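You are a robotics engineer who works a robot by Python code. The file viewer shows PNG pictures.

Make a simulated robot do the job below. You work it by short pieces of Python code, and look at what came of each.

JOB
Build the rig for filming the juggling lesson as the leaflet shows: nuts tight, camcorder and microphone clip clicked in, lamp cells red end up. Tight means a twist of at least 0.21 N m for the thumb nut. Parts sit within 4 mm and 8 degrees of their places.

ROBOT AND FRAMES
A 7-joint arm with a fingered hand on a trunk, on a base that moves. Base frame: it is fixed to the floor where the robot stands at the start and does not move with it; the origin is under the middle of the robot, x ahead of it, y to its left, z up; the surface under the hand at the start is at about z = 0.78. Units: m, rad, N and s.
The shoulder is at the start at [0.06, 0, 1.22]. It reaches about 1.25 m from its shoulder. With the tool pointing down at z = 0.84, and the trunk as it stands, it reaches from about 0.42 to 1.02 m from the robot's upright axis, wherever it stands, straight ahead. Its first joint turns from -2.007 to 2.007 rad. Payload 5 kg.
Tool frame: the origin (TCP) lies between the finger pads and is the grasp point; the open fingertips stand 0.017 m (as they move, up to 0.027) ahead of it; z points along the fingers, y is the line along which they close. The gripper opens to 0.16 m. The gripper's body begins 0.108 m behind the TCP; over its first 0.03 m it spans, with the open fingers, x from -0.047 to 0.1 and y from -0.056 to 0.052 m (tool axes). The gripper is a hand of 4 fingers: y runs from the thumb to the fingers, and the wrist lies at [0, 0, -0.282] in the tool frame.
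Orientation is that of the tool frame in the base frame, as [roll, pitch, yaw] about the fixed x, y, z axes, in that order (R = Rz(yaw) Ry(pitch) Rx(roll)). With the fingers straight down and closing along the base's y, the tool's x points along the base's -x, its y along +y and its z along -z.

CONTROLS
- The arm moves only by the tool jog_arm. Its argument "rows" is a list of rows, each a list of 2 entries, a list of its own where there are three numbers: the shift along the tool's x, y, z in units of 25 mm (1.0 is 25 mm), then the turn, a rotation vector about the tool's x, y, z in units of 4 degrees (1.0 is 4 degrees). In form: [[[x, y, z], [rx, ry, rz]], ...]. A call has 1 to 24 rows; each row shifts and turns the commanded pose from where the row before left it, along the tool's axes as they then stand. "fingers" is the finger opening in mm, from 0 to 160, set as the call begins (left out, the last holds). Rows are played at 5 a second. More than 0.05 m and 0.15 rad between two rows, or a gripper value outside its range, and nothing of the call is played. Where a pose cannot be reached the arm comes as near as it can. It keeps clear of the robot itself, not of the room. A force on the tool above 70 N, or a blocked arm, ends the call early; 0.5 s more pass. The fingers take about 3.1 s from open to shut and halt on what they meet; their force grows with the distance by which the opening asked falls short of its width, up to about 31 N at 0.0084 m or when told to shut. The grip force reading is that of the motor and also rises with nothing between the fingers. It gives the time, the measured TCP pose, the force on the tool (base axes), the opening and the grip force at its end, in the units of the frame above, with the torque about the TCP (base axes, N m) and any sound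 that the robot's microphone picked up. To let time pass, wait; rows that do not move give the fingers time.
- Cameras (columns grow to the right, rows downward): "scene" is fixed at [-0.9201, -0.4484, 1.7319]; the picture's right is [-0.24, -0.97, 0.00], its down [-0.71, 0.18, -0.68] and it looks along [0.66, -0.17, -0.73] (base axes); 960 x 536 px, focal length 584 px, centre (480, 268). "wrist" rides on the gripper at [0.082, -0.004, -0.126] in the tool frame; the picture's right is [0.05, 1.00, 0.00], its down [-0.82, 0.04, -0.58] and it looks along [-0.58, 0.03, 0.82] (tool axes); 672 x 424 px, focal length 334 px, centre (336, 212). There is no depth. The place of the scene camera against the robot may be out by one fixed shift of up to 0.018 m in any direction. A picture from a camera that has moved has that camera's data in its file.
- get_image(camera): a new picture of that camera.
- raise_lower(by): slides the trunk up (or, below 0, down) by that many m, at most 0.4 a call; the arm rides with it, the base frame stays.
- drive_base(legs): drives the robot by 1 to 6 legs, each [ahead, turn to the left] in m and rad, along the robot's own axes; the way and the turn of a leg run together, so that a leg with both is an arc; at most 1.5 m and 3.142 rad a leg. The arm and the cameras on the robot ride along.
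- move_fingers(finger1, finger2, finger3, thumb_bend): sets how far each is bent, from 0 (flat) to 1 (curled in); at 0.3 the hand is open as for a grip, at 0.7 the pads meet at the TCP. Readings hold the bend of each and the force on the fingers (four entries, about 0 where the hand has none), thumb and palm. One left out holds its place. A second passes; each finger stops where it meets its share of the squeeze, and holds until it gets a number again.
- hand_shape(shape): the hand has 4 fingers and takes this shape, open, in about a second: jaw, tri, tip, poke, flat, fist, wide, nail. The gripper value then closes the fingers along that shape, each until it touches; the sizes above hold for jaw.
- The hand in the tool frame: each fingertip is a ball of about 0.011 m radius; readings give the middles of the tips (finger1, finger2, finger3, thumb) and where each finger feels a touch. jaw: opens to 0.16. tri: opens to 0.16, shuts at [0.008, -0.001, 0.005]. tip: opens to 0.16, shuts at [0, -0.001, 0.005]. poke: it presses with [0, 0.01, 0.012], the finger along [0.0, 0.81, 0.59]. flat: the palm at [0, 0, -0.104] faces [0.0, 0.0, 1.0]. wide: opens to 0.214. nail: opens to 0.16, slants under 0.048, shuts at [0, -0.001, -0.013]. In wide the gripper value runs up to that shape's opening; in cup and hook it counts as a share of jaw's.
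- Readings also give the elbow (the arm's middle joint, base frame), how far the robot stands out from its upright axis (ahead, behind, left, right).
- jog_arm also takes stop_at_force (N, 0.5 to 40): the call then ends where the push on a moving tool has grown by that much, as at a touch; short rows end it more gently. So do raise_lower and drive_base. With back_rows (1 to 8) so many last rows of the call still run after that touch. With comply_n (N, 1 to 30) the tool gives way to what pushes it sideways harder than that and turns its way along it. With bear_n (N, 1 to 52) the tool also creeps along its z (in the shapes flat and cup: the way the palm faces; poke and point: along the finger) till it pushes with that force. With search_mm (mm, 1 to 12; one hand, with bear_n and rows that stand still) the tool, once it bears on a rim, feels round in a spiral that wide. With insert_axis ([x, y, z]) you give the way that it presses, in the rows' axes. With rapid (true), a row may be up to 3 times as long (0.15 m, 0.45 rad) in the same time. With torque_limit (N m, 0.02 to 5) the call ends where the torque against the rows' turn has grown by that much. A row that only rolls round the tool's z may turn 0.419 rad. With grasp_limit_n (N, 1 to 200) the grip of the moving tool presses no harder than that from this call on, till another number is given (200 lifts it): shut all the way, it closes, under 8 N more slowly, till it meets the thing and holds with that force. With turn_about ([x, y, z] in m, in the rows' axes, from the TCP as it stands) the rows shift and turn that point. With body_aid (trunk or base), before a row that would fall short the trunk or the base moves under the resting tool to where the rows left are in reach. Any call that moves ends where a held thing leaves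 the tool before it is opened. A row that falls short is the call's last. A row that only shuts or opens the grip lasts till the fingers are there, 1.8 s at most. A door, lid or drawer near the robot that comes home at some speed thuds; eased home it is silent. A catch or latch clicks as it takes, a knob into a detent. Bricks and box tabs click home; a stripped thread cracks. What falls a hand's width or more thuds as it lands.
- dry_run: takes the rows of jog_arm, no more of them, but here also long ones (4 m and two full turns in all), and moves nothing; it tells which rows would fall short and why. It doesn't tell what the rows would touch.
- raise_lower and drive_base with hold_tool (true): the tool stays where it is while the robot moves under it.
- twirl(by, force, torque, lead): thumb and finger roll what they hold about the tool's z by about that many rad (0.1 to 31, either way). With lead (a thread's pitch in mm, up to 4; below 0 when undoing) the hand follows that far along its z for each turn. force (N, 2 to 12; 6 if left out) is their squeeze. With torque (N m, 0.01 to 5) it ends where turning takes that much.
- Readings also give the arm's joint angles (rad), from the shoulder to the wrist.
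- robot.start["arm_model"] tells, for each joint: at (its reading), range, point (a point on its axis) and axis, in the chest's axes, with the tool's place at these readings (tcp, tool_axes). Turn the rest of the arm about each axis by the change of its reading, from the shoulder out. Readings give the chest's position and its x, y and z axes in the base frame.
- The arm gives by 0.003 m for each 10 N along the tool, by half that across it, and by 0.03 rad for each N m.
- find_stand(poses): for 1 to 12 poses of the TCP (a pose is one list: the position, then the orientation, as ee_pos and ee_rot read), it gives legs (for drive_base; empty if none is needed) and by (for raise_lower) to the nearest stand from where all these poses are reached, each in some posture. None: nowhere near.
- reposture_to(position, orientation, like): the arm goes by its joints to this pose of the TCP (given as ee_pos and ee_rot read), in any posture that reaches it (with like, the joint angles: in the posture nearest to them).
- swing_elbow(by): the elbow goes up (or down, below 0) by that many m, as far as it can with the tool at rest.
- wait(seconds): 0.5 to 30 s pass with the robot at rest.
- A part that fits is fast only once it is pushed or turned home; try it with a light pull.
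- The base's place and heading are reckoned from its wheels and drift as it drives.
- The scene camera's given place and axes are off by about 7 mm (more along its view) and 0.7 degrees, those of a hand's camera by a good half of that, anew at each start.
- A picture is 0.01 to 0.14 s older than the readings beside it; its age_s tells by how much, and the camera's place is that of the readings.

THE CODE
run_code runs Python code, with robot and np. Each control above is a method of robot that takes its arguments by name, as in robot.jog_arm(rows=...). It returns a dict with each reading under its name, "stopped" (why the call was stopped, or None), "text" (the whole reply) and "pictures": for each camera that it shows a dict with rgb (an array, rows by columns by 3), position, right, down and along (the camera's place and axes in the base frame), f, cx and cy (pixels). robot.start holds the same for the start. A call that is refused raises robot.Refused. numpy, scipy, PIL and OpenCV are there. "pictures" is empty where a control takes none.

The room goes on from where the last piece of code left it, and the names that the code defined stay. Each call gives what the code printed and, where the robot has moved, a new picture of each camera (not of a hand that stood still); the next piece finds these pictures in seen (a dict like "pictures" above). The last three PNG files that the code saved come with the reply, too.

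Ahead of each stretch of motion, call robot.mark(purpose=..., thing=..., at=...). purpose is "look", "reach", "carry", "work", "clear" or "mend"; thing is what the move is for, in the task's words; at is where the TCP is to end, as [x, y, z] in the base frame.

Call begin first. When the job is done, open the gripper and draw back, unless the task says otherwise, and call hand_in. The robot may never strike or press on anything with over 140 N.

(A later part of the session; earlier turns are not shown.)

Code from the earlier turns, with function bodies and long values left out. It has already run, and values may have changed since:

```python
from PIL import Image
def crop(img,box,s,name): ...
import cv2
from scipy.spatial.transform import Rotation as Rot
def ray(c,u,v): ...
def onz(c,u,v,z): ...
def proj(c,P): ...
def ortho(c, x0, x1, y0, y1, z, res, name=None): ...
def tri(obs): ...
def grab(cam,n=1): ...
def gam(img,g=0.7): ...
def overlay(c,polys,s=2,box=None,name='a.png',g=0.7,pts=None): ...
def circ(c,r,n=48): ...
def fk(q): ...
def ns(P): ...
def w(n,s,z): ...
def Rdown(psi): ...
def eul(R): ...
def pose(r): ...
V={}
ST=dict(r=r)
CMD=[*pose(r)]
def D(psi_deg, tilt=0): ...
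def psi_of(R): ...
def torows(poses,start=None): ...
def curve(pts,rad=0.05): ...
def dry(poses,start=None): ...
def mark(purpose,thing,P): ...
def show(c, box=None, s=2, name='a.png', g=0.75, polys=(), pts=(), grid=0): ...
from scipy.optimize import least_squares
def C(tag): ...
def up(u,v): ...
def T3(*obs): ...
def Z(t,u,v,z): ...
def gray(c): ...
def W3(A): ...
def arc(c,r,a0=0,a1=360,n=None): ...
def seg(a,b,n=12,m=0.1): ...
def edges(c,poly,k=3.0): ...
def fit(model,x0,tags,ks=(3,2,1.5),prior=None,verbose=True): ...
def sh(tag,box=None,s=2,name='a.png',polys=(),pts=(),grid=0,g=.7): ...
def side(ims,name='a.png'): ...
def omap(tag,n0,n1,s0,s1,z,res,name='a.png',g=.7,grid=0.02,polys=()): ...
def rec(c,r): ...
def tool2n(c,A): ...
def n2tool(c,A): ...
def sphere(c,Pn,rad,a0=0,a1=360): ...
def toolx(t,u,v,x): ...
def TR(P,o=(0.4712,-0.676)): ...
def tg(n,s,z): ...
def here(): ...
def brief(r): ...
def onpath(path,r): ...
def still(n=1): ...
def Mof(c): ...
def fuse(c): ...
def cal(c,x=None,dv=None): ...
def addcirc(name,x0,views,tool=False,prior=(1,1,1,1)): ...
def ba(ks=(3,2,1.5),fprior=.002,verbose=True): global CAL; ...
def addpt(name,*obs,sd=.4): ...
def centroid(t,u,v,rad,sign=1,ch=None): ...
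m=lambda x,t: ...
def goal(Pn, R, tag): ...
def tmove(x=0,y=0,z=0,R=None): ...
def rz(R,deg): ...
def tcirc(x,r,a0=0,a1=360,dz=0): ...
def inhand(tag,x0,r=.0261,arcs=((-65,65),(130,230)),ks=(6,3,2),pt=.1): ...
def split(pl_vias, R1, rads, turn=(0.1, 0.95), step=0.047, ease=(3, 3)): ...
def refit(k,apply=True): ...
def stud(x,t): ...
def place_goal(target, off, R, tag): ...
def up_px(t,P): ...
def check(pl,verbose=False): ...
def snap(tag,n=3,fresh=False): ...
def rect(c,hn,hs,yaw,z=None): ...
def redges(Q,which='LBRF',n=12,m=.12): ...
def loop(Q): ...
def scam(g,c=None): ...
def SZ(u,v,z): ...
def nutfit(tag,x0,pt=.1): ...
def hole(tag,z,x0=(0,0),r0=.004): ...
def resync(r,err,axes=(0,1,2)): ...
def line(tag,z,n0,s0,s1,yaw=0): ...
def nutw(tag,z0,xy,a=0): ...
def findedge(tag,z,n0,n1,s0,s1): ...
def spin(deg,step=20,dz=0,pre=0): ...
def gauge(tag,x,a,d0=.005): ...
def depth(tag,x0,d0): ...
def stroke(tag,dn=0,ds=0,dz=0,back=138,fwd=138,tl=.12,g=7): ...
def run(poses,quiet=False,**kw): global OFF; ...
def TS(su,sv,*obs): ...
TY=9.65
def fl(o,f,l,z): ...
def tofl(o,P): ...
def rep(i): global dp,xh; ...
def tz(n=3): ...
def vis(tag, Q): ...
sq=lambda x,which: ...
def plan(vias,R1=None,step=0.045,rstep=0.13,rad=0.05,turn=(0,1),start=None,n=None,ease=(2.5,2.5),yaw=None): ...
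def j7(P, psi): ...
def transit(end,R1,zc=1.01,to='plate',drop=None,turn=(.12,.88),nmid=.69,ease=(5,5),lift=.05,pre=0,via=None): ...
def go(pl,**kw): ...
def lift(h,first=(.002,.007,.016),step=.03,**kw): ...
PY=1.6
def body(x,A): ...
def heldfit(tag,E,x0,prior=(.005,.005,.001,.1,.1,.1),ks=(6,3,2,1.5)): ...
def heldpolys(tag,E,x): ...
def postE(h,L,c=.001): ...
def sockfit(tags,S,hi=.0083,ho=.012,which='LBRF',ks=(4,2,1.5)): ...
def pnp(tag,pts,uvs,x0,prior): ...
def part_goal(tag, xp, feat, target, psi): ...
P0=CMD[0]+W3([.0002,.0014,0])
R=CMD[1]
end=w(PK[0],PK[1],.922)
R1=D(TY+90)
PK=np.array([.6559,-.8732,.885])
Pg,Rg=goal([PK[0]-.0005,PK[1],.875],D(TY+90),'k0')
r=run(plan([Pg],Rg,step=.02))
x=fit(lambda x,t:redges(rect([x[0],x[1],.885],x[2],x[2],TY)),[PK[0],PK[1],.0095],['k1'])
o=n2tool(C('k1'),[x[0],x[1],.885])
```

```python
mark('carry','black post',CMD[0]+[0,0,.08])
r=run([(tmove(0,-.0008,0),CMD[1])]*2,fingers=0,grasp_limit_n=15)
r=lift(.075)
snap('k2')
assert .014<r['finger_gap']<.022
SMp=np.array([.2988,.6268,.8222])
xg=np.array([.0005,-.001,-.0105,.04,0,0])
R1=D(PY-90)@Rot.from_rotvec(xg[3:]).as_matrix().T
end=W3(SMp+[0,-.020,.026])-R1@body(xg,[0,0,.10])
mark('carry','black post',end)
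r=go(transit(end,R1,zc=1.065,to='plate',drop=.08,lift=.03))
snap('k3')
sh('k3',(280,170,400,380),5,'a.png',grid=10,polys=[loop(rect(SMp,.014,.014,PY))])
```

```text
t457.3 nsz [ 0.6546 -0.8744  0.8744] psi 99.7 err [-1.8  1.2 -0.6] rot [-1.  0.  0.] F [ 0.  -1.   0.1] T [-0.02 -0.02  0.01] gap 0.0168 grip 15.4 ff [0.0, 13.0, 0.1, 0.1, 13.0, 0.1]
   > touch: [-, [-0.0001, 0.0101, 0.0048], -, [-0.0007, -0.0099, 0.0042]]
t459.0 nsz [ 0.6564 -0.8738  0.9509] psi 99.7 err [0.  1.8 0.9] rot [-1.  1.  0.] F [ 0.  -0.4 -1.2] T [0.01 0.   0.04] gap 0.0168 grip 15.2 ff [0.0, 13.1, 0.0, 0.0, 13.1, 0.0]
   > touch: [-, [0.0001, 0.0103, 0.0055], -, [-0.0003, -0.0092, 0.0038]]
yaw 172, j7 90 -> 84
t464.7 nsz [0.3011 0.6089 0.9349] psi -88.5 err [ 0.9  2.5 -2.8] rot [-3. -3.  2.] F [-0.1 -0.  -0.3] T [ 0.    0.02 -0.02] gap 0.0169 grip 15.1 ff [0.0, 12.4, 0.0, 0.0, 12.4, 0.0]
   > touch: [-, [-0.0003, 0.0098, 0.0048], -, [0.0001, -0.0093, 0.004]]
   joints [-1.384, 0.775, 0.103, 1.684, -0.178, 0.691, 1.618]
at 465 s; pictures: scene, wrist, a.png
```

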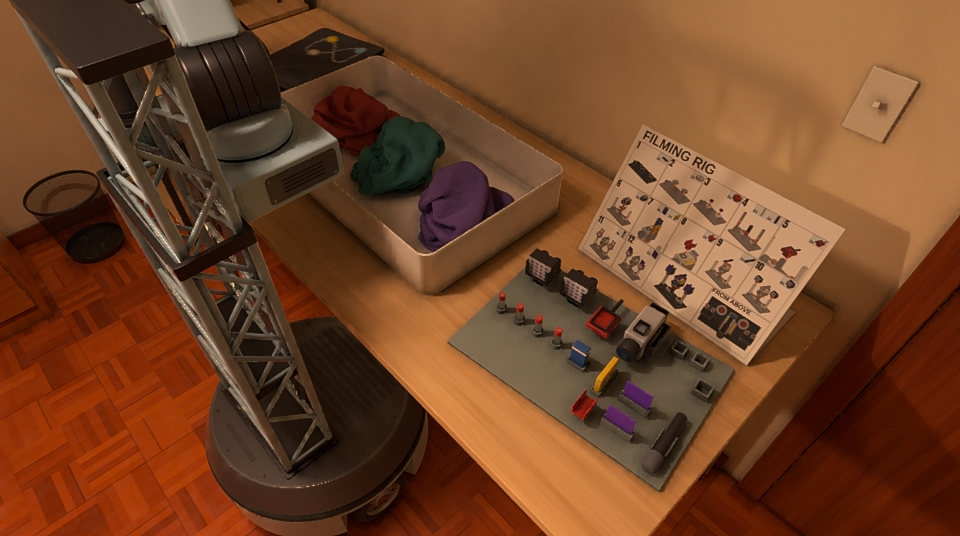

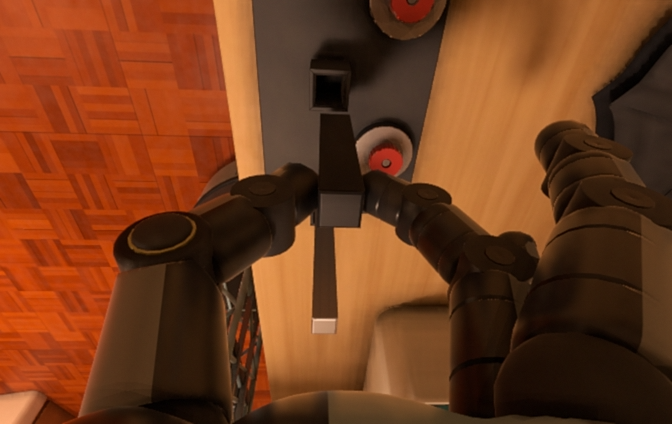

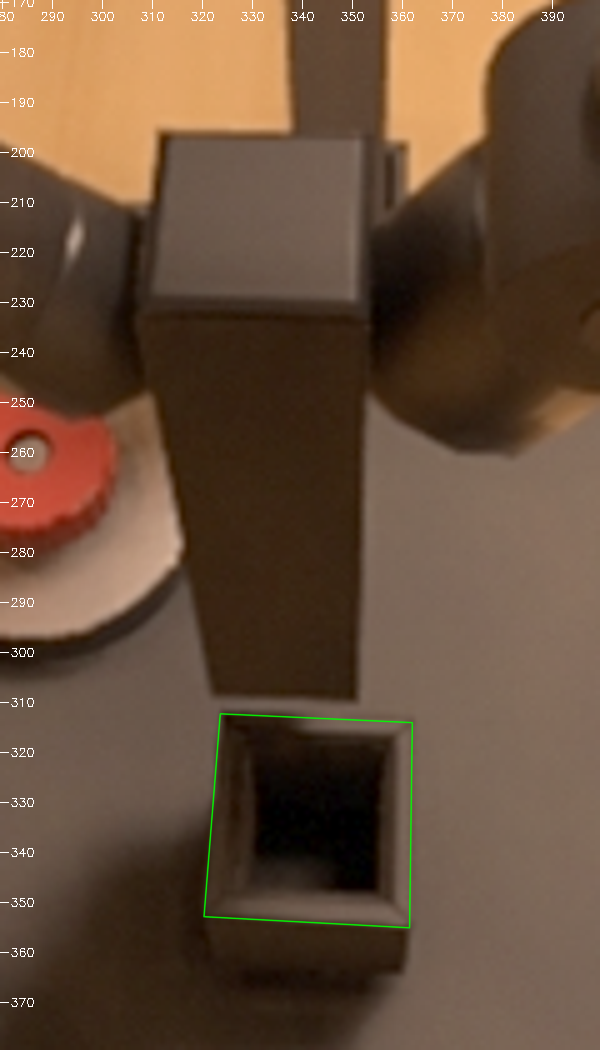

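```python
ck=[[.01,.01,.099],[.01,-.01,.099],[.01,.01,.001],[.01,-.01,.001]]
xk=pnp('k3',ck,[(321.8,308.2),(351.3,309.7),(306.8,231.8),(353.8,233.3)],xg,[.003,.003,.0007,.1,.1,.1])
Pg,Rg=part_goal('k3',xk,[0,0,.10],SMp+[0,0,.005],PY-90)
print(ns(Pg))
mark('carry','black post',Pg+[0,0,-.037])
r=run(plan([Pg+[0,0,.008],Pg],Rg,step=.012,rad=.006))
snap('k4')
k=C('k4')
a=sh('k4',(305,270,385,350),9,'a.png',grid=5,polys=[loop(rect(SMp,.014,.014,PY)),tool2n(k,body(xk,[ck[2],ck[0],ck[1],ck[3]]))])
print(tool2n(k,body(xk,[0,0,.10])))
```

```text
pnp [ 0.0003  0.0014 -0.0103  0.0345 -0.0078 -0.003 ] [ 0.3 -0.  -0.3  0.   0.2  0.1 -0.2 -0.1]
[0.297  0.6241 0.9202]
t466.1 nsz [0.2986 0.6274 0.9172] psi -88.5 err [ 1.5  3.4 -3. ] rot [-4. -1.  2.] F [-0.8  0.2 -0.7] T [-0.   -0.01 -0.03] gap 0.0169 grip 14.9 ff [0.0, 12.4, 0.1, 0.1, 12.4, 0.0]
   > touch: [-, [-0.0005, 0.0093, 0.0054], -, [-0.0002, -0.0107, 0.0038]]
[0.2995 0.6278 0.8283]
at 466 s; pictures: scene, wrist, a.png
```

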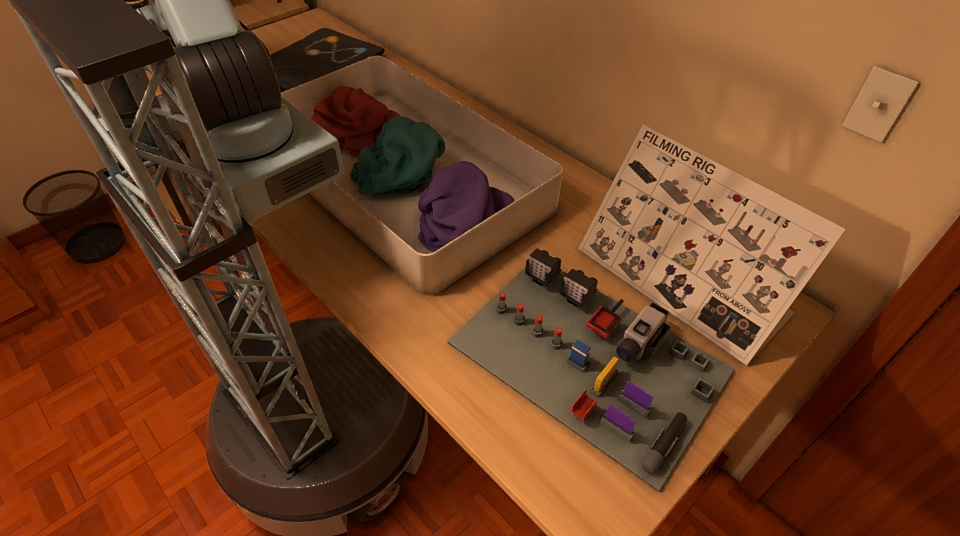

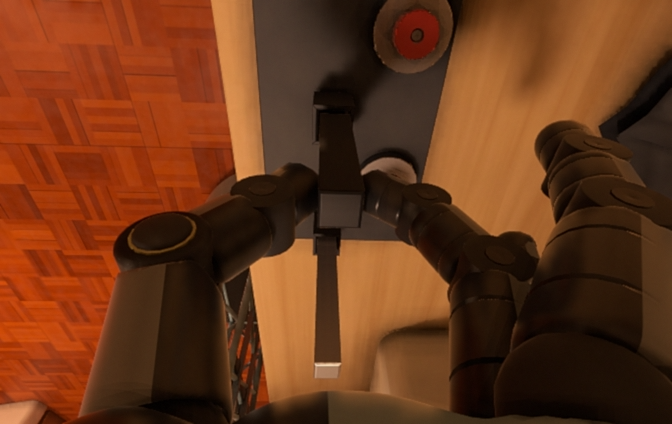

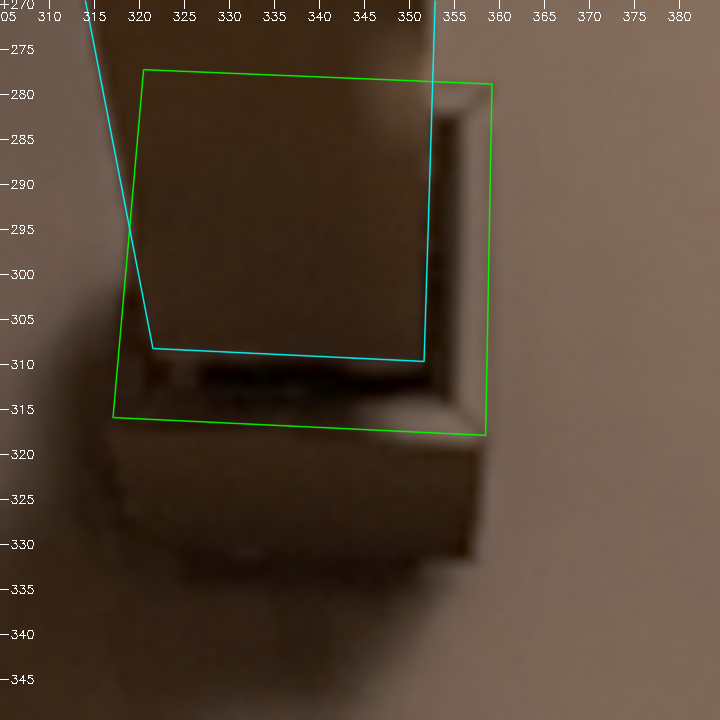

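```python
P0=CMD[0]+W3([-.001,-.0003,0]); R=CMD[1]
r=run([(P0+[0,0,-d],R) for d in (.002,.005,.008,.012,.017,.022,.027,.032,.036,.039,.042)],stop_at_force=4)
if ns(pose(r)[0])[2]<.8825:
    mark('clear','black post',CMD[0]+[0,0,.05])
    r=run(still(2),fingers=45)
snap('k5')
ims=[sh(t,(np.array([.655,-.655,.815]),(70,60)),5,None) for t in ('t1','n2','m2','b2')]
side(ims[:2],) ; import shutil; shutil.copy('a.png','b.png'); side(ims[2:])
```

```text
t469.1 nsz [0.2964 0.6272 0.8806] psi -88.5 err [ 0.3  3.4 -3. ] rot [-4. -1.  2.] F [-0.4 -0.   1.3] T [-0.05 -0.05 -0.01] gap 0.017 grip 14.6 ff [0.0, 13.4, 0.0, 0.0, 13.2, 0.0]
   > touch: [-, [0.0002, 0.0099, 0.0051], -, [0.0006, -0.0094, 0.0035]]
   > stopped in row 11: the force on the tool changed by as much as was asked; the commanded pose now lies on the row's line, as far along as the tool got
t471.5 nsz [0.297  0.6265 0.8795] psi -88.6 err [ 1.   2.7 -4.1] rot [-3.  4.  3.] F [0.5 0.2 0.3] T [ 0.01 -0.02 -0.02] gap 0.0459 grip 0.0 ff [0.1, 0.0, 0.1, 0.1, 0.0, 0.0]
   > mean force: [-0.1, 0.09, 0.38]
at 472 s; pictures: scene, wrist, b.png, a.png
```

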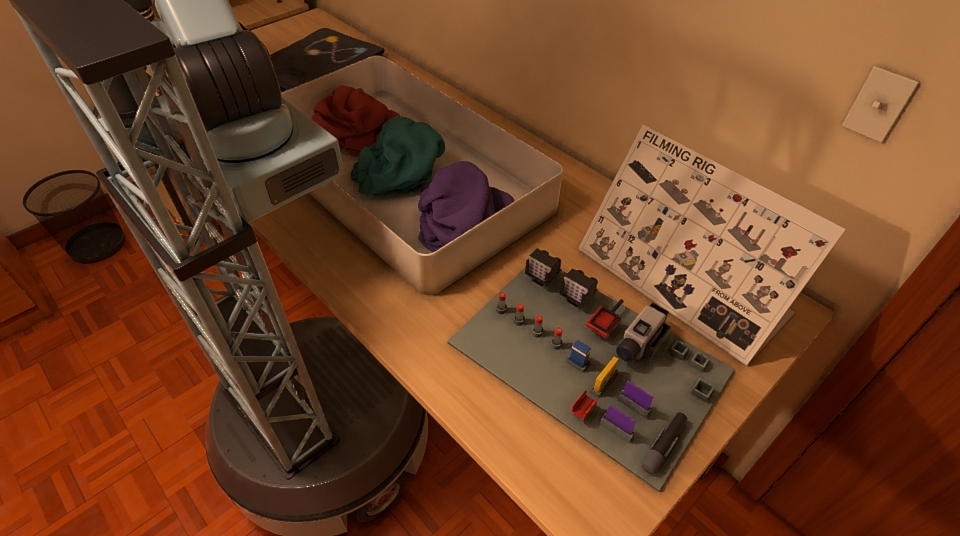

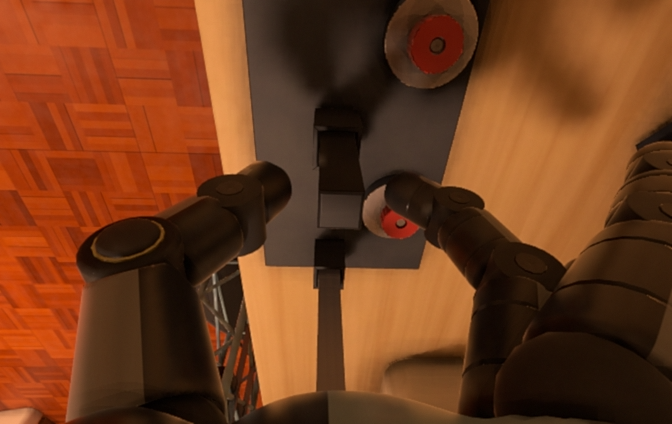

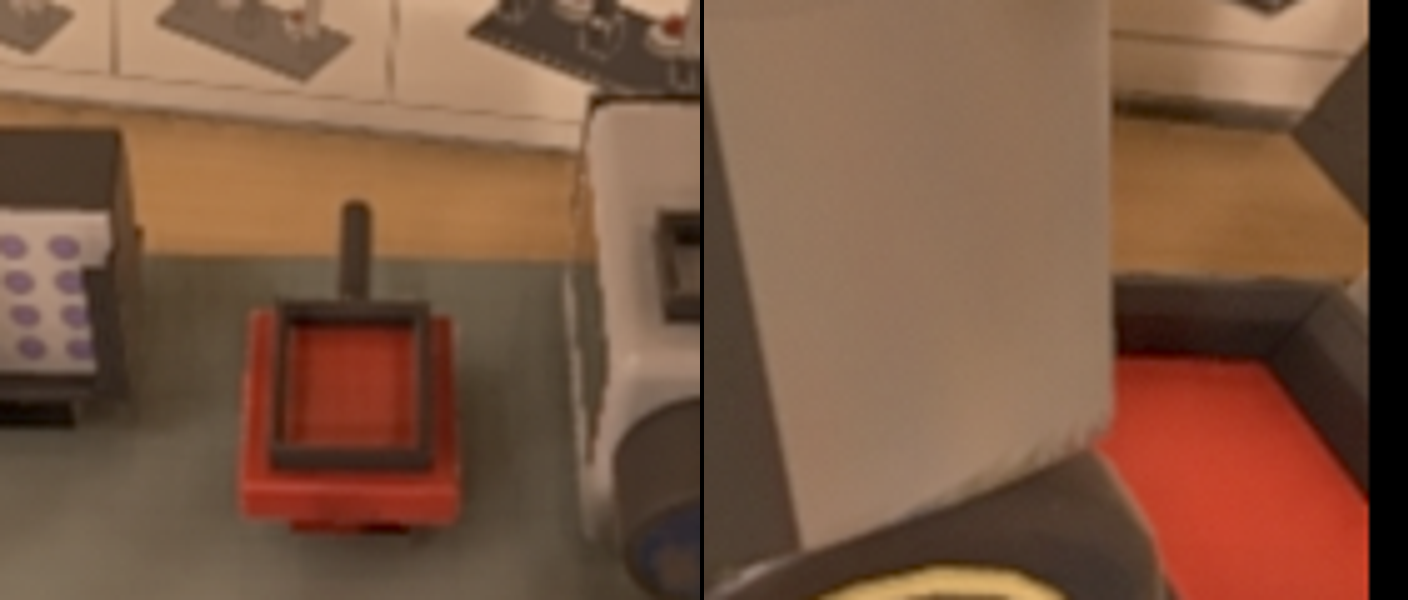

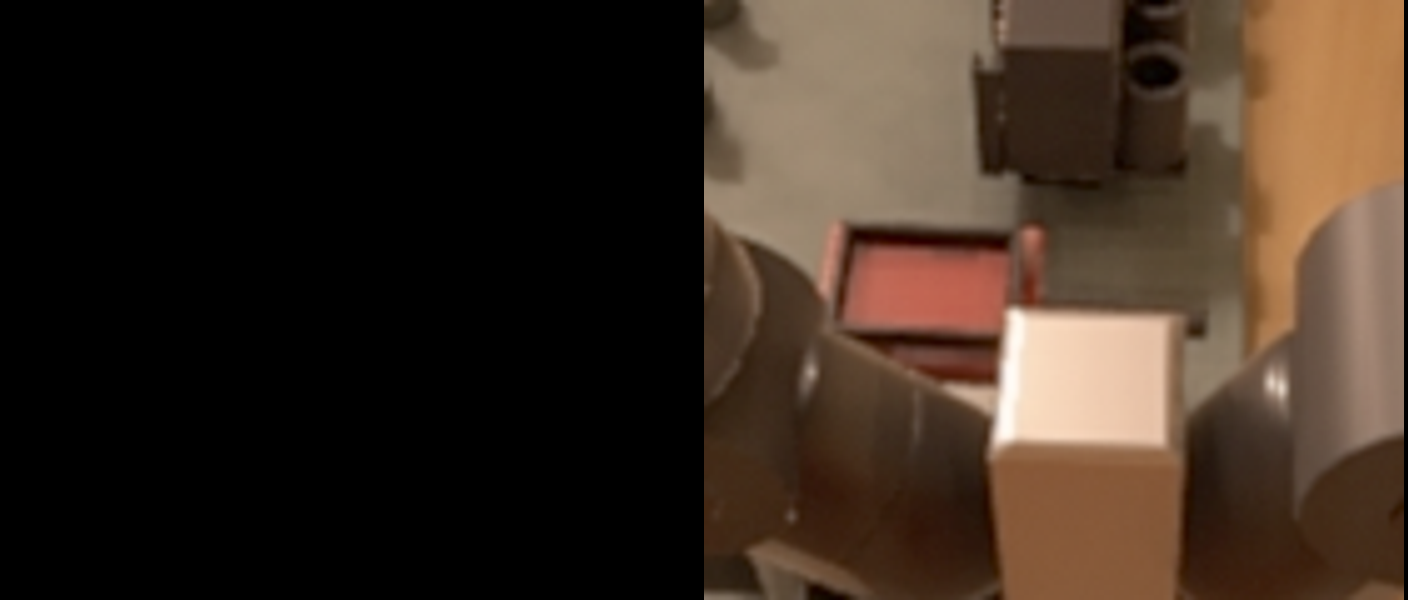

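```python
def vis(P,margin=20):
    out=[]
    for t in V:
        try:
            k=C(t); d=W3(P)-k['position']; uv=proj(k,W3(P))
            if d@k['along']>0 and margin<uv[0]<672-margin and margin<uv[1]<424-margin: out.append((t,np.round(np.linalg.norm(d),2),np.round(ns(k['position']),2).tolist()))
        except Exception as e: pass
    return out
for v in vis([.645,-.655,.815]): print(v)
def sheet(P,tags,hm=.06,px=330,cols=4,name='a.png',polys=(),g=.7):
    ims=[]
    for t in tags:
        k=C(t); d=(W3(P)-k['position'])@k['along']; h=int(334*hm/d)
        im=sh(t,(np.array(P),h),px/(2*h),None,polys=polys,g=g); im=cv2.resize(im,(px,px)); cv2.putText(im,t,(4,14),0,.5,(0,255,0),1); ims.append(im)
    while len(ims)%cols: ims.append(np.zeros((px,px,3),np.uint8))
    Image.fromarray(np.vstack([np.hstack(ims[i:i+cols]) for i in range(0,len(ims),cols)])).save(name)
tg=[v[0] for v in vis([.645,-.655,.815])]
sheet([.655,-.655,.81],tg[:16])
```

```text
('t0', np.float64(0.38), [0.54, -0.69, 1.18])
('t1', np.float64(0.4), [0.36, -0.71, 1.09])
('t2', np.float64(0.3), [0.39, -0.7, 0.97])
('t3', np.float64(0.28), [0.39, -0.71, 0.94])
('t4', np.float64(0.28), [0.39, -0.71, 0.94])
('p0', np.float64(0.3), [0.4, -0.71, 0.96])
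('t5', np.float64(0.3), [0.39, -0.71, 0.98])
('t6', np.float64(0.29), [0.39, -0.71, 0.95])
('t7', np.float64(0.28), [0.39, -0.71, 0.93])
('t8', np.float64(0.29), [0.39, -0.7, 0.93])
('t10', np.float64(0.3), [0.39, -0.71, 0.96])
('t11', np.float64(0.3), [0.39, -0.71, 0.96])
('n0', np.float64(0.25), [0.48, -0.55, 0.98])
('n1', np.float64(0.22), [0.48, -0.55, 0.93])
('n2', np.float64(0.22), [0.49, -0.55, 0.92])
('n3', np.float64(0.22), [0.49, -0.55, 0.92])
('n4', np.float64(0.25), [0.49, -0.55, 0.97])
('m7', np.float64(0.3), [0.53, -0.86, 1.0])
('m8', np.float64(0.26), [0.53, -0.86, 0.94])
('m9', np.float64(0.26), [0.53, -0.85, 0.94])
('m10', np.float64(0.31), [0.53, -0.85, 1.02])
('a0', np.float64(0.37), [0.7, -0.88, 1.11])
('a1', np.float64(0.33), [0.71, -0.87, 1.05])
('a2', np.float64(0.33), [0.71, -0.87, 1.05])
('a3', np.float64(0.41), [0.71, -0.87, 1.15])
('b0', np.float64(0.4), [0.72, -0.91, 1.11])
('b1', np.float64(0.36), [0.72, -0.92, 1.05])
('b2', np.float64(0.43), [0.72, -0.91, 1.15])
('k0', np.float64(0.38), [0.67, -0.95, 1.05])
('k1', np.float64(0.36), [0.67, -0.96, 1.0])
('k2', np.float64(0.4), [0.67, -0.96, 1.08])
at 472 s; pictures: a.png
```

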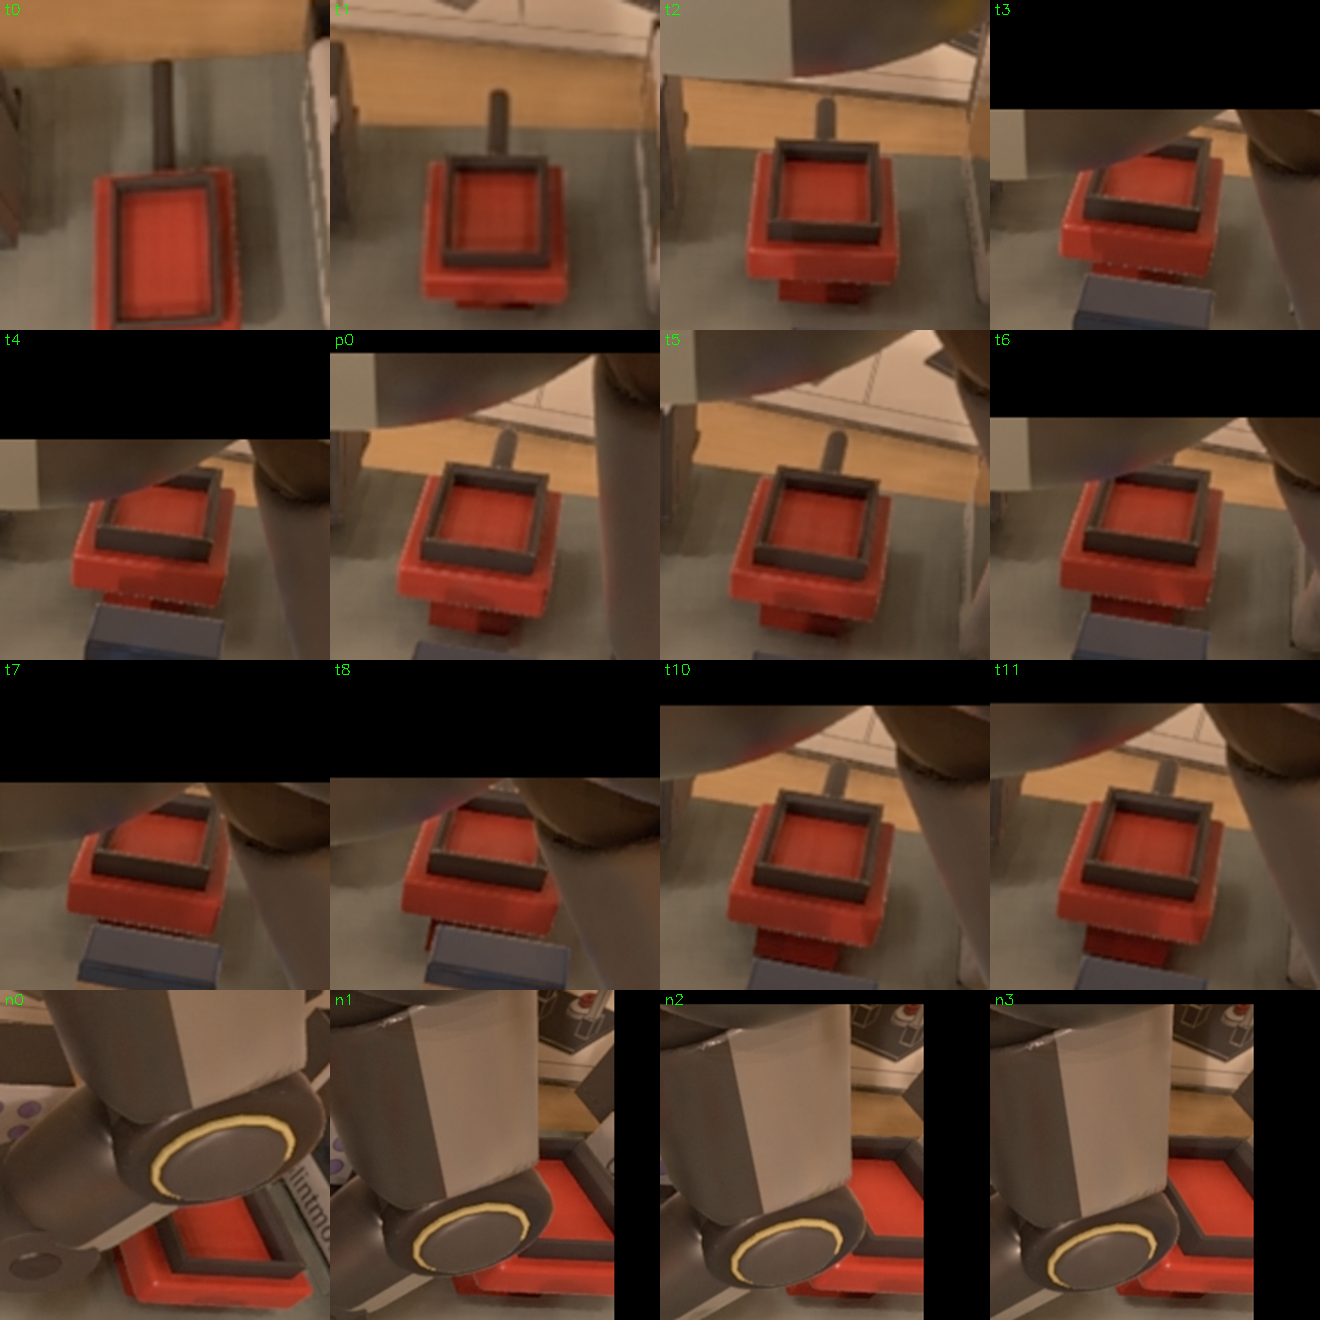

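```python
side([sh('t0',(np.array([.645,-.655,.81]),(42,62)),7,None,grid=10),sh('t2',(np.array([.645,-.655,.81]),(50,55)),8,None,grid=10)],'a.png')
sheet([.655,-.655,.81],['a0','a1','a3','b0','b1','k0','k2','m7'],name='b.png')
```

```text
at 472 s; pictures: a.png, b.png
```

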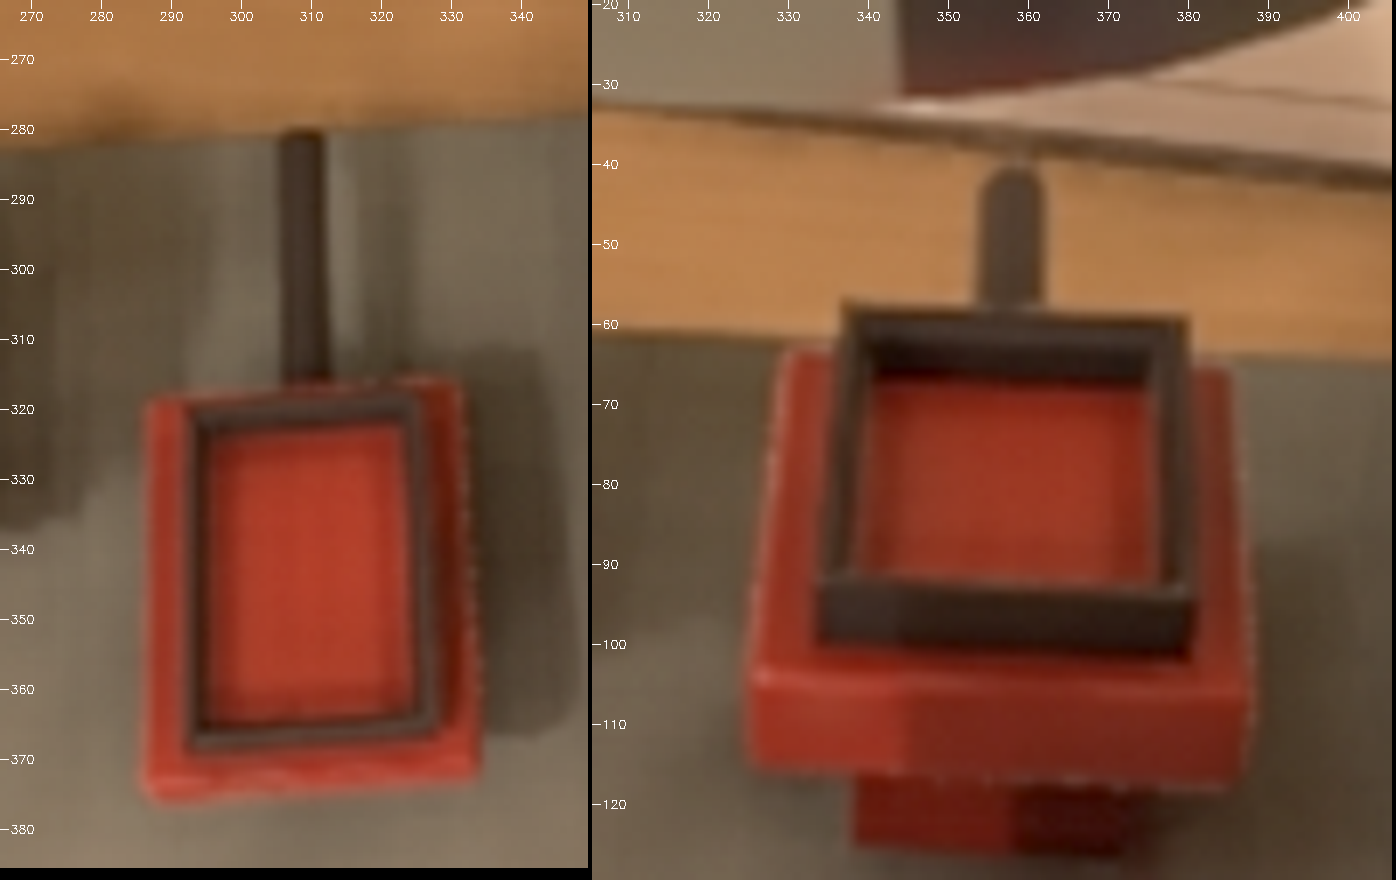

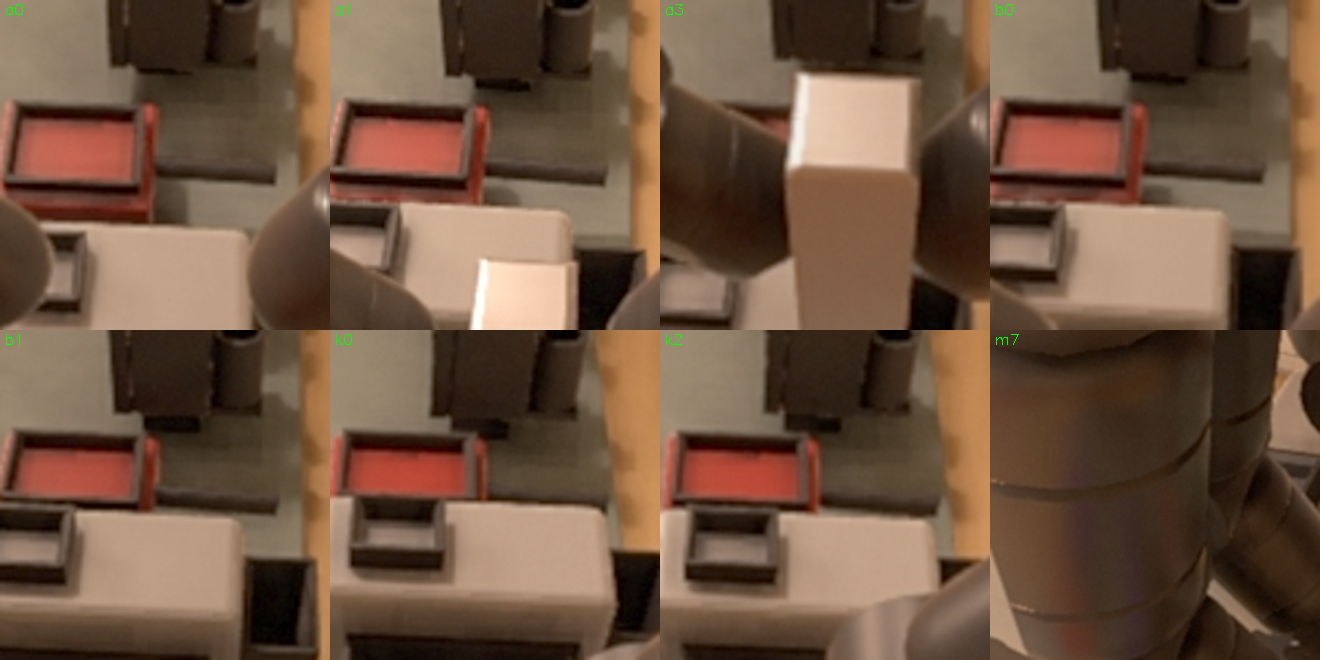

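```python
for nm,o in [('frame BL',[('t0',292,319.5),('t2',336.5,57.3)]),('frame BR',[('t0',325.5,317.5),('t2',380,59.3)]),('frame FL',[('t0',292,369),('t2',333.3,91.5)]),('frame FR',[('t0',328.3,366.8),('t2',381,93.7)]),
  ('plate FL',[('t0',286,375),('t2',325,104)]),('plate FR',[('t0',334.3,372),('t2',388.3,106.5)]),('plate BL',[('t0',286,318.5),('t2',329,63)]),('plate BR',[('t0',331.5,315.5),('t2',385.3,65.3)])]:
    print(nm,T3(*o))
print(Z('t2',338,125.3,.7868),Z('t2',372,126.7,.7868))
for z in (.80,.805,.81): print(Z('t2',325,115.5,z),Z('t2',387,118.3,z))
```

```text
frame BL (array([ 0.6444, -0.6381,  0.8245]), [array([ 0.1, -0. ]), array([-0.2, -0. ])])
frame BR (array([ 0.6505, -0.6729,  0.8242]), [array([0., 0.]), array([-0., -0.])])
frame FL (array([ 0.5971, -0.6469,  0.8261]), [array([ 0.3, -0. ]), array([-0.4, -0.1])])
frame FR (array([ 0.6029, -0.6814,  0.826 ]), [array([0.4, 0. ]), array([-0.6, -0.1])])
plate FL (array([ 0.5925, -0.6413,  0.8176]), [array([-0.1,  0. ]), array([0.1, 0. ])])
plate FR (array([ 0.6003, -0.6878,  0.818 ]), [array([0.1, 0. ]), array([-0.1, -0. ])])
plate BL (array([ 0.647 , -0.6307,  0.8171]), [array([-0.2,  0. ]), array([0.3, 0. ])])
plate BR (array([ 0.6557, -0.6781,  0.8166]), [array([0.5, 0. ]), array([-0.7, -0.1])])
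[ 0.6071 -0.6484  0.7868] [ 0.6122 -0.6765  0.7868]
[ 0.6009 -0.6389  0.8   ] [ 0.6093 -0.6879  0.8   ]
[ 0.5949 -0.6406  0.805 ] [ 0.6031 -0.6881  0.805 ]
[ 0.5889 -0.6422  0.81  ] [ 0.5968 -0.6883  0.81  ]
at 472 s; pictures: none, as the robot has not moved
```

```python
print(ST['r']['fingertips'])
PH=np.array([.6238,-.6597,.8255])
g=fl(PH,0,.016,.875); end=W3(g); R1=D(TY-90)
mark('reach','pan head',end)
pl=transit(end,R1,zc=1.02,to='tray',drop=.08,lift=.095)
print(np.round([ns(p[0]) for p in pl],3)[[0,1,2,3,4,5,6,7,-6,-5,-4,-3,-2,-1]])
r=go(pl,fingers=68)
snap('h0')
def headE(x):
    c=x[:3]
    return [rect(c,.024,.01775,x[3]),rect(c+np.array([0,0,-.008]),.028,.024,x[3]),rect(c+np.array([0,0,-.0195]),.028,.024,x[3])]
sh('h0',(PH,(110,80)),5,'a.png',polys=[loop(q) for q in headE(np.r_[PH,TY])],grid=10)
```

```text
[[0.03, 0.1251, -0.0152], [-0.0007, 0.0335, 0.0059], [-0.0302, 0.125, -0.0153], [-0.0002, -0.0348, 0.0034]]
yaw 8, j7 93 -> -65
[[ 0.296  0.624  0.896]
 [ 0.296  0.624  0.926]
 [ 0.296  0.624  0.972]
 [ 0.317  0.601  1.019]
 [ 0.37   0.542  1.021]
 [ 0.427  0.48   1.022]
 [ 0.483  0.417  1.022]
 [ 0.539  0.355  1.023]
 [ 0.648 -0.531  1.022]
 [ 0.63  -0.608  1.012]
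 [ 0.622 -0.642  0.963]
 [ 0.621 -0.644  0.917]
 [ 0.621 -0.644  0.888]
 [ 0.621 -0.644  0.875]]
t478.1 nsz [ 0.6215 -0.6416  0.8721] psi -80.5 err [ 0.4  2.3 -2.9] rot [-4. -3.  3.] F [-0.4  0.1  0.2] T [ 0.01 -0.03 -0.02] gap 0.0683 grip 0.1 ff [0.0, 0.0, 0.0, 0.0, 0.0, 0.0]
   joints [0.977, 0.819, -0.052, 1.789, 0.077, 0.532, -1.199]
at 478 s; pictures: scene, wrist, a.png
```

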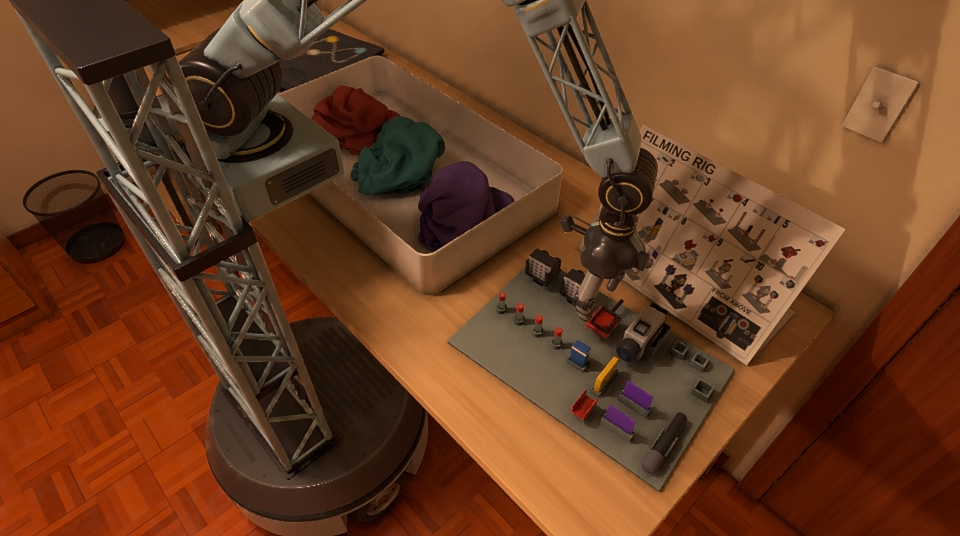

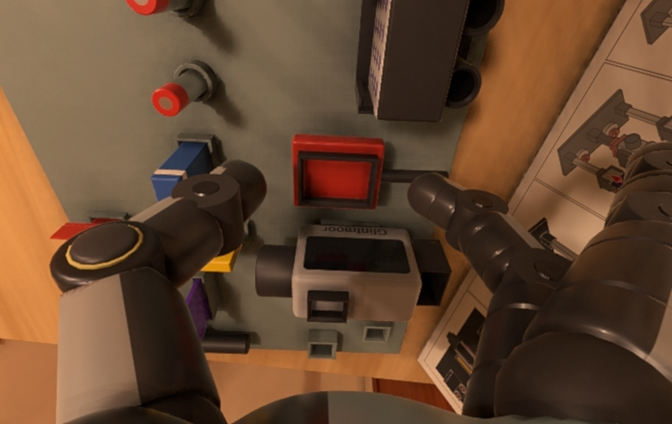

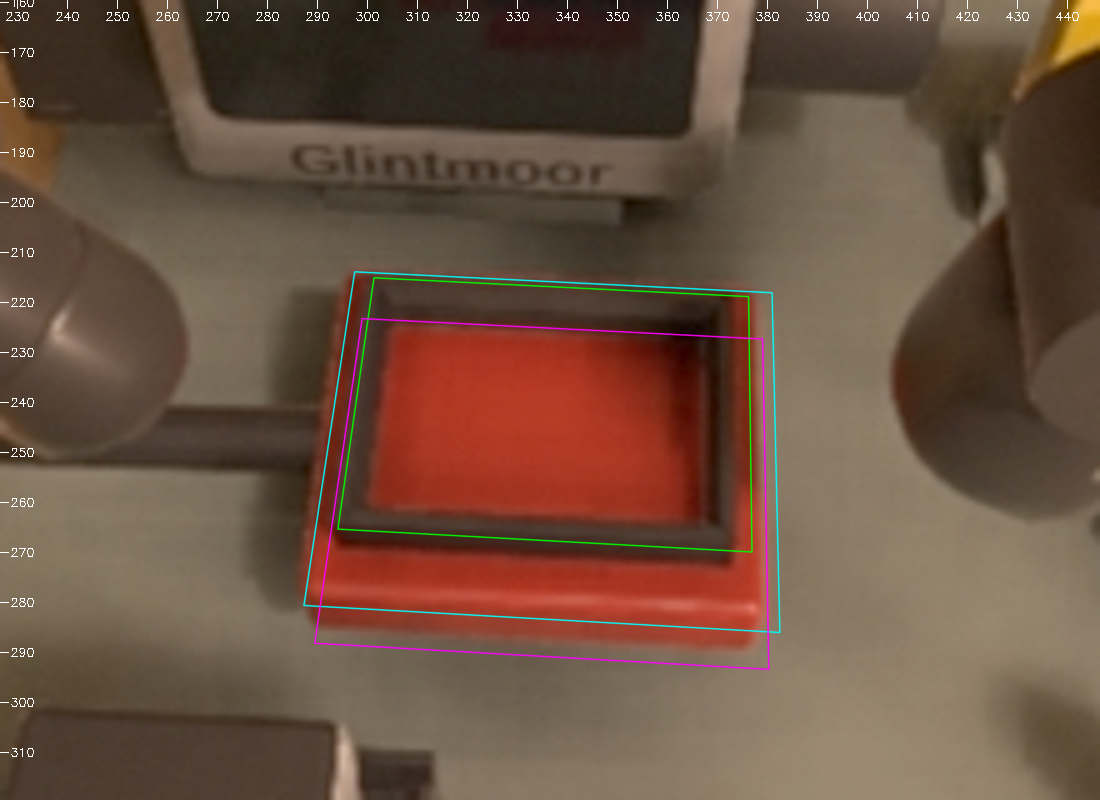

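```python
def pt(c,yaw,f,l,z):
    a=np.radians(yaw); return np.array([c[0]+f*np.cos(a)-l*np.sin(a),c[1]+f*np.sin(a)+l*np.cos(a),z])
def bundle(model,x0,obs,shift=.0012,prior=None):
    # model(x)-> dict name->nsz ; obs: (tag,name,u,v); each view gets a small free shift
    tags=sorted({o[0] for o in obs}); x0=np.array(x0,float); n=len(x0); cams={t:C(t) for t in tags}
    def res(y):
        M=model(y[:n]); d=y[n:].reshape(-1,3)
        r=[(proj(cams[t],W3(M[nm]+d[tags.index(t)]))-np.array(up(u,v)))/.5 for t,nm,u,v in obs]
        return np.r_[np.concatenate(r),y[n:]/shift,(y[:n]-x0)/np.array(prior if prior is not None else [1e2]*n)]
    s=least_squares(res,np.r_[x0,np.zeros(3*len(tags))],x_scale='jac'); sd=np.sqrt(np.diag(np.linalg.pinv(s.jac.T@s.jac)))
    print('x',np.round(s.x[:n],4),'\nsd',np.round(sd[:n],4),'\nshifts',dict(zip(tags,np.round(s.x[n:].reshape(-1,3)*1e3,1).tolist())),'rms px %.2f'%(np.sqrt(np.mean(s.fun[:2*len(obs)]**2))*.5))
    return s.x[:n],dict(zip(tags,s.x[n:].reshape(-1,3)))
def box8(M,nm,c,yaw,f0,f1,l0,l1,z0,z1):
    for a,f in (('F',f0),('B',f1)):
        for b,l in (('R',l0),('L',l1)):
            for e,z in (('0',z0),('1',z1)): M[nm+a+b+e]=pt(c,yaw,f,l,z)
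    return M
def boxpoly(M,nm,d=0): return [np.array([M[nm+k] for k in ks])+d for ks in (['FL1','BL1','BR1','FR1','FL1','FL0','BL0','BR0','FR0','FL0','BL0','BL1','BR1','BR0','FR0','FR1'],)]
def headM(x):
    M={}; box8(M,'f',x,x[2],-x[3],x[3],-x[4],x[4],x[8],x[7]); box8(M,'p',x,x[2],-x[5],x[5],-x[6],x[6],x[9],x[8]); box8(M,'s',x,x[2],-x[10],x[10],-x[10],x[10],.7868,x[9]); return M
obs=[('t0','fBL1',292,319.5),('t2','fBL1',336.5,57.3),('t0','fBR1',325.5,317.5),('t2','fBR1',380,59.3),('t0','fFL1',292,369),('t2','fFL1',333.3,91.5),('t0','fFR1',328.3,366.8),('t2','fFR1',381,93.7),
('t0','pFL1',286,375),('t2','pFL1',325,104),('t0','pFR1',334.3,372),('t2','pFR1',388.3,106.5),('t0','pBL1',286,318.5),('t2','pBL1',329,63),('t0','pBR1',331.5,315.5),('t2','pBR1',385.3,65.3),
('t2','pFL0',325,115.5),('t2','pFR0',387,118.3),('t2','sFL0',338,125.3),('t2','sFR0',372,126.7),('t2','fFL0',333.3,100),('t2','fFR0',380.7,102.5),
('h0','fBR1',300,214.8),('h0','fFR1',372.5,218.3),('h0','fBL1',293.5,263.5),('h0','fFL1',373.5,267.5),('h0','fFL0',372.8,272.5),('h0','pBL1',286.5,277.5),('h0','pFL1',379,282.5),('h0','pFL0',377,289.5),('h0','pBL0',288.5,284.5)]
xH,dH=bundle(headM,[.6238,-.6597,TY,.024,.0177,.028,.024,.8255,.8175,.806,.014],obs)
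M=headM(xH); sh('h0',(PH,(110,80)),5,'a.png',polys=boxpoly(M,'f',dH['h0'])+boxpoly(M,'p',dH['h0']),grid=10)
print(Z('h0',280,241.3,.811),Z('h0',280,253.3,.811))
```

```text
x [ 0.6244 -0.6603 10.1202  0.0235  0.0176  0.0275  0.0237  0.825   0.8178  0.807   0.0144] 
sd [0.0008 0.0007 0.1404 0.0001 0.0001 0.0001 0.0001 0.0004 0.0004 0.0005 0.0003] 
shifts {'h0': [1.1, -1.0, -1.2], 't0': [-1.0, 0.3, 1.0], 't2': [-0.2, 0.7, -0.4]} rms px 0.37
[ 0.6621 -0.6592  0.811 ] [ 0.6593 -0.6507  0.811 ]
at 478 s; pictures: a.png
```

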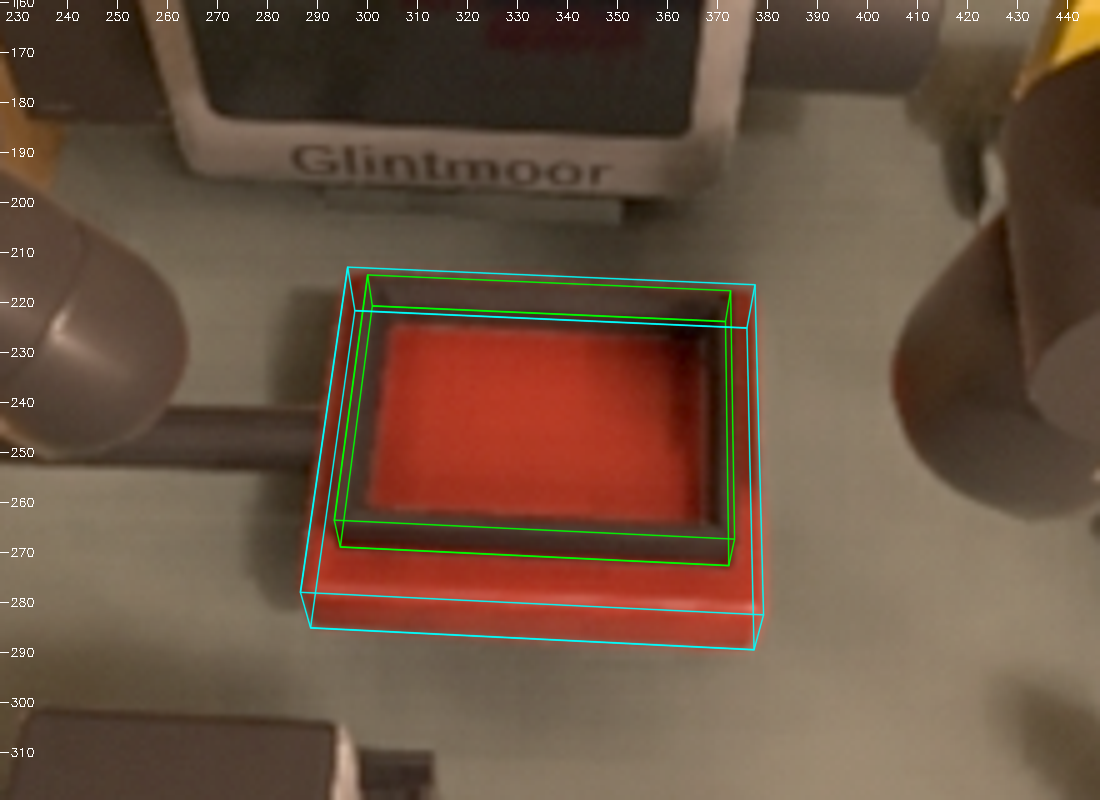

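```python
cH=xH[:2]+dH['h0'][:2]
Rg0=D(xH[2]-90)@Rot.from_rotvec([-.028,0,0]).as_matrix()
Pg,Rg=place_goal(pt(cH,xH[2],0,.0165,.8117),[-.0004,-.0006,.0048],Rg0,'h0')
mark('reach','pan head',Pg)
r=run(plan([Pg+[0,0,.03],Pg+[0,0,.022]],Rg,step=.02,rad=.01,ease=(2,1))+[(Pg+[0,0,d],Rg) for d in (.014,.007,.002,0)],stop_at_force=None) if False else run(plan([Pg+[0,0,.03],Pg],Rg,step=.014,rad=.015,turn=(0,.5)))
snap('h1')
M=headM(xH); sh('h1',(PH,(130,90)),4.5,'a.png',polys=boxpoly(M,'f',dH['h0'])+boxpoly(M,'p',dH['h0']),grid=10)
```

```text
t479.9 nsz [ 0.6227 -0.6463  0.8161] psi -80.0 err [-0.5  0.7 -2.6] rot [2. 0. 4.] F [-0.3 -0.1  0.4] T [ 0.04 -0.01  0.  ] gap 0.0683 grip 0.1 ff [0.0, 0.0, 0.1, 0.0, 0.1, 0.1]
at 480 s; pictures: scene, wrist, a.png
```

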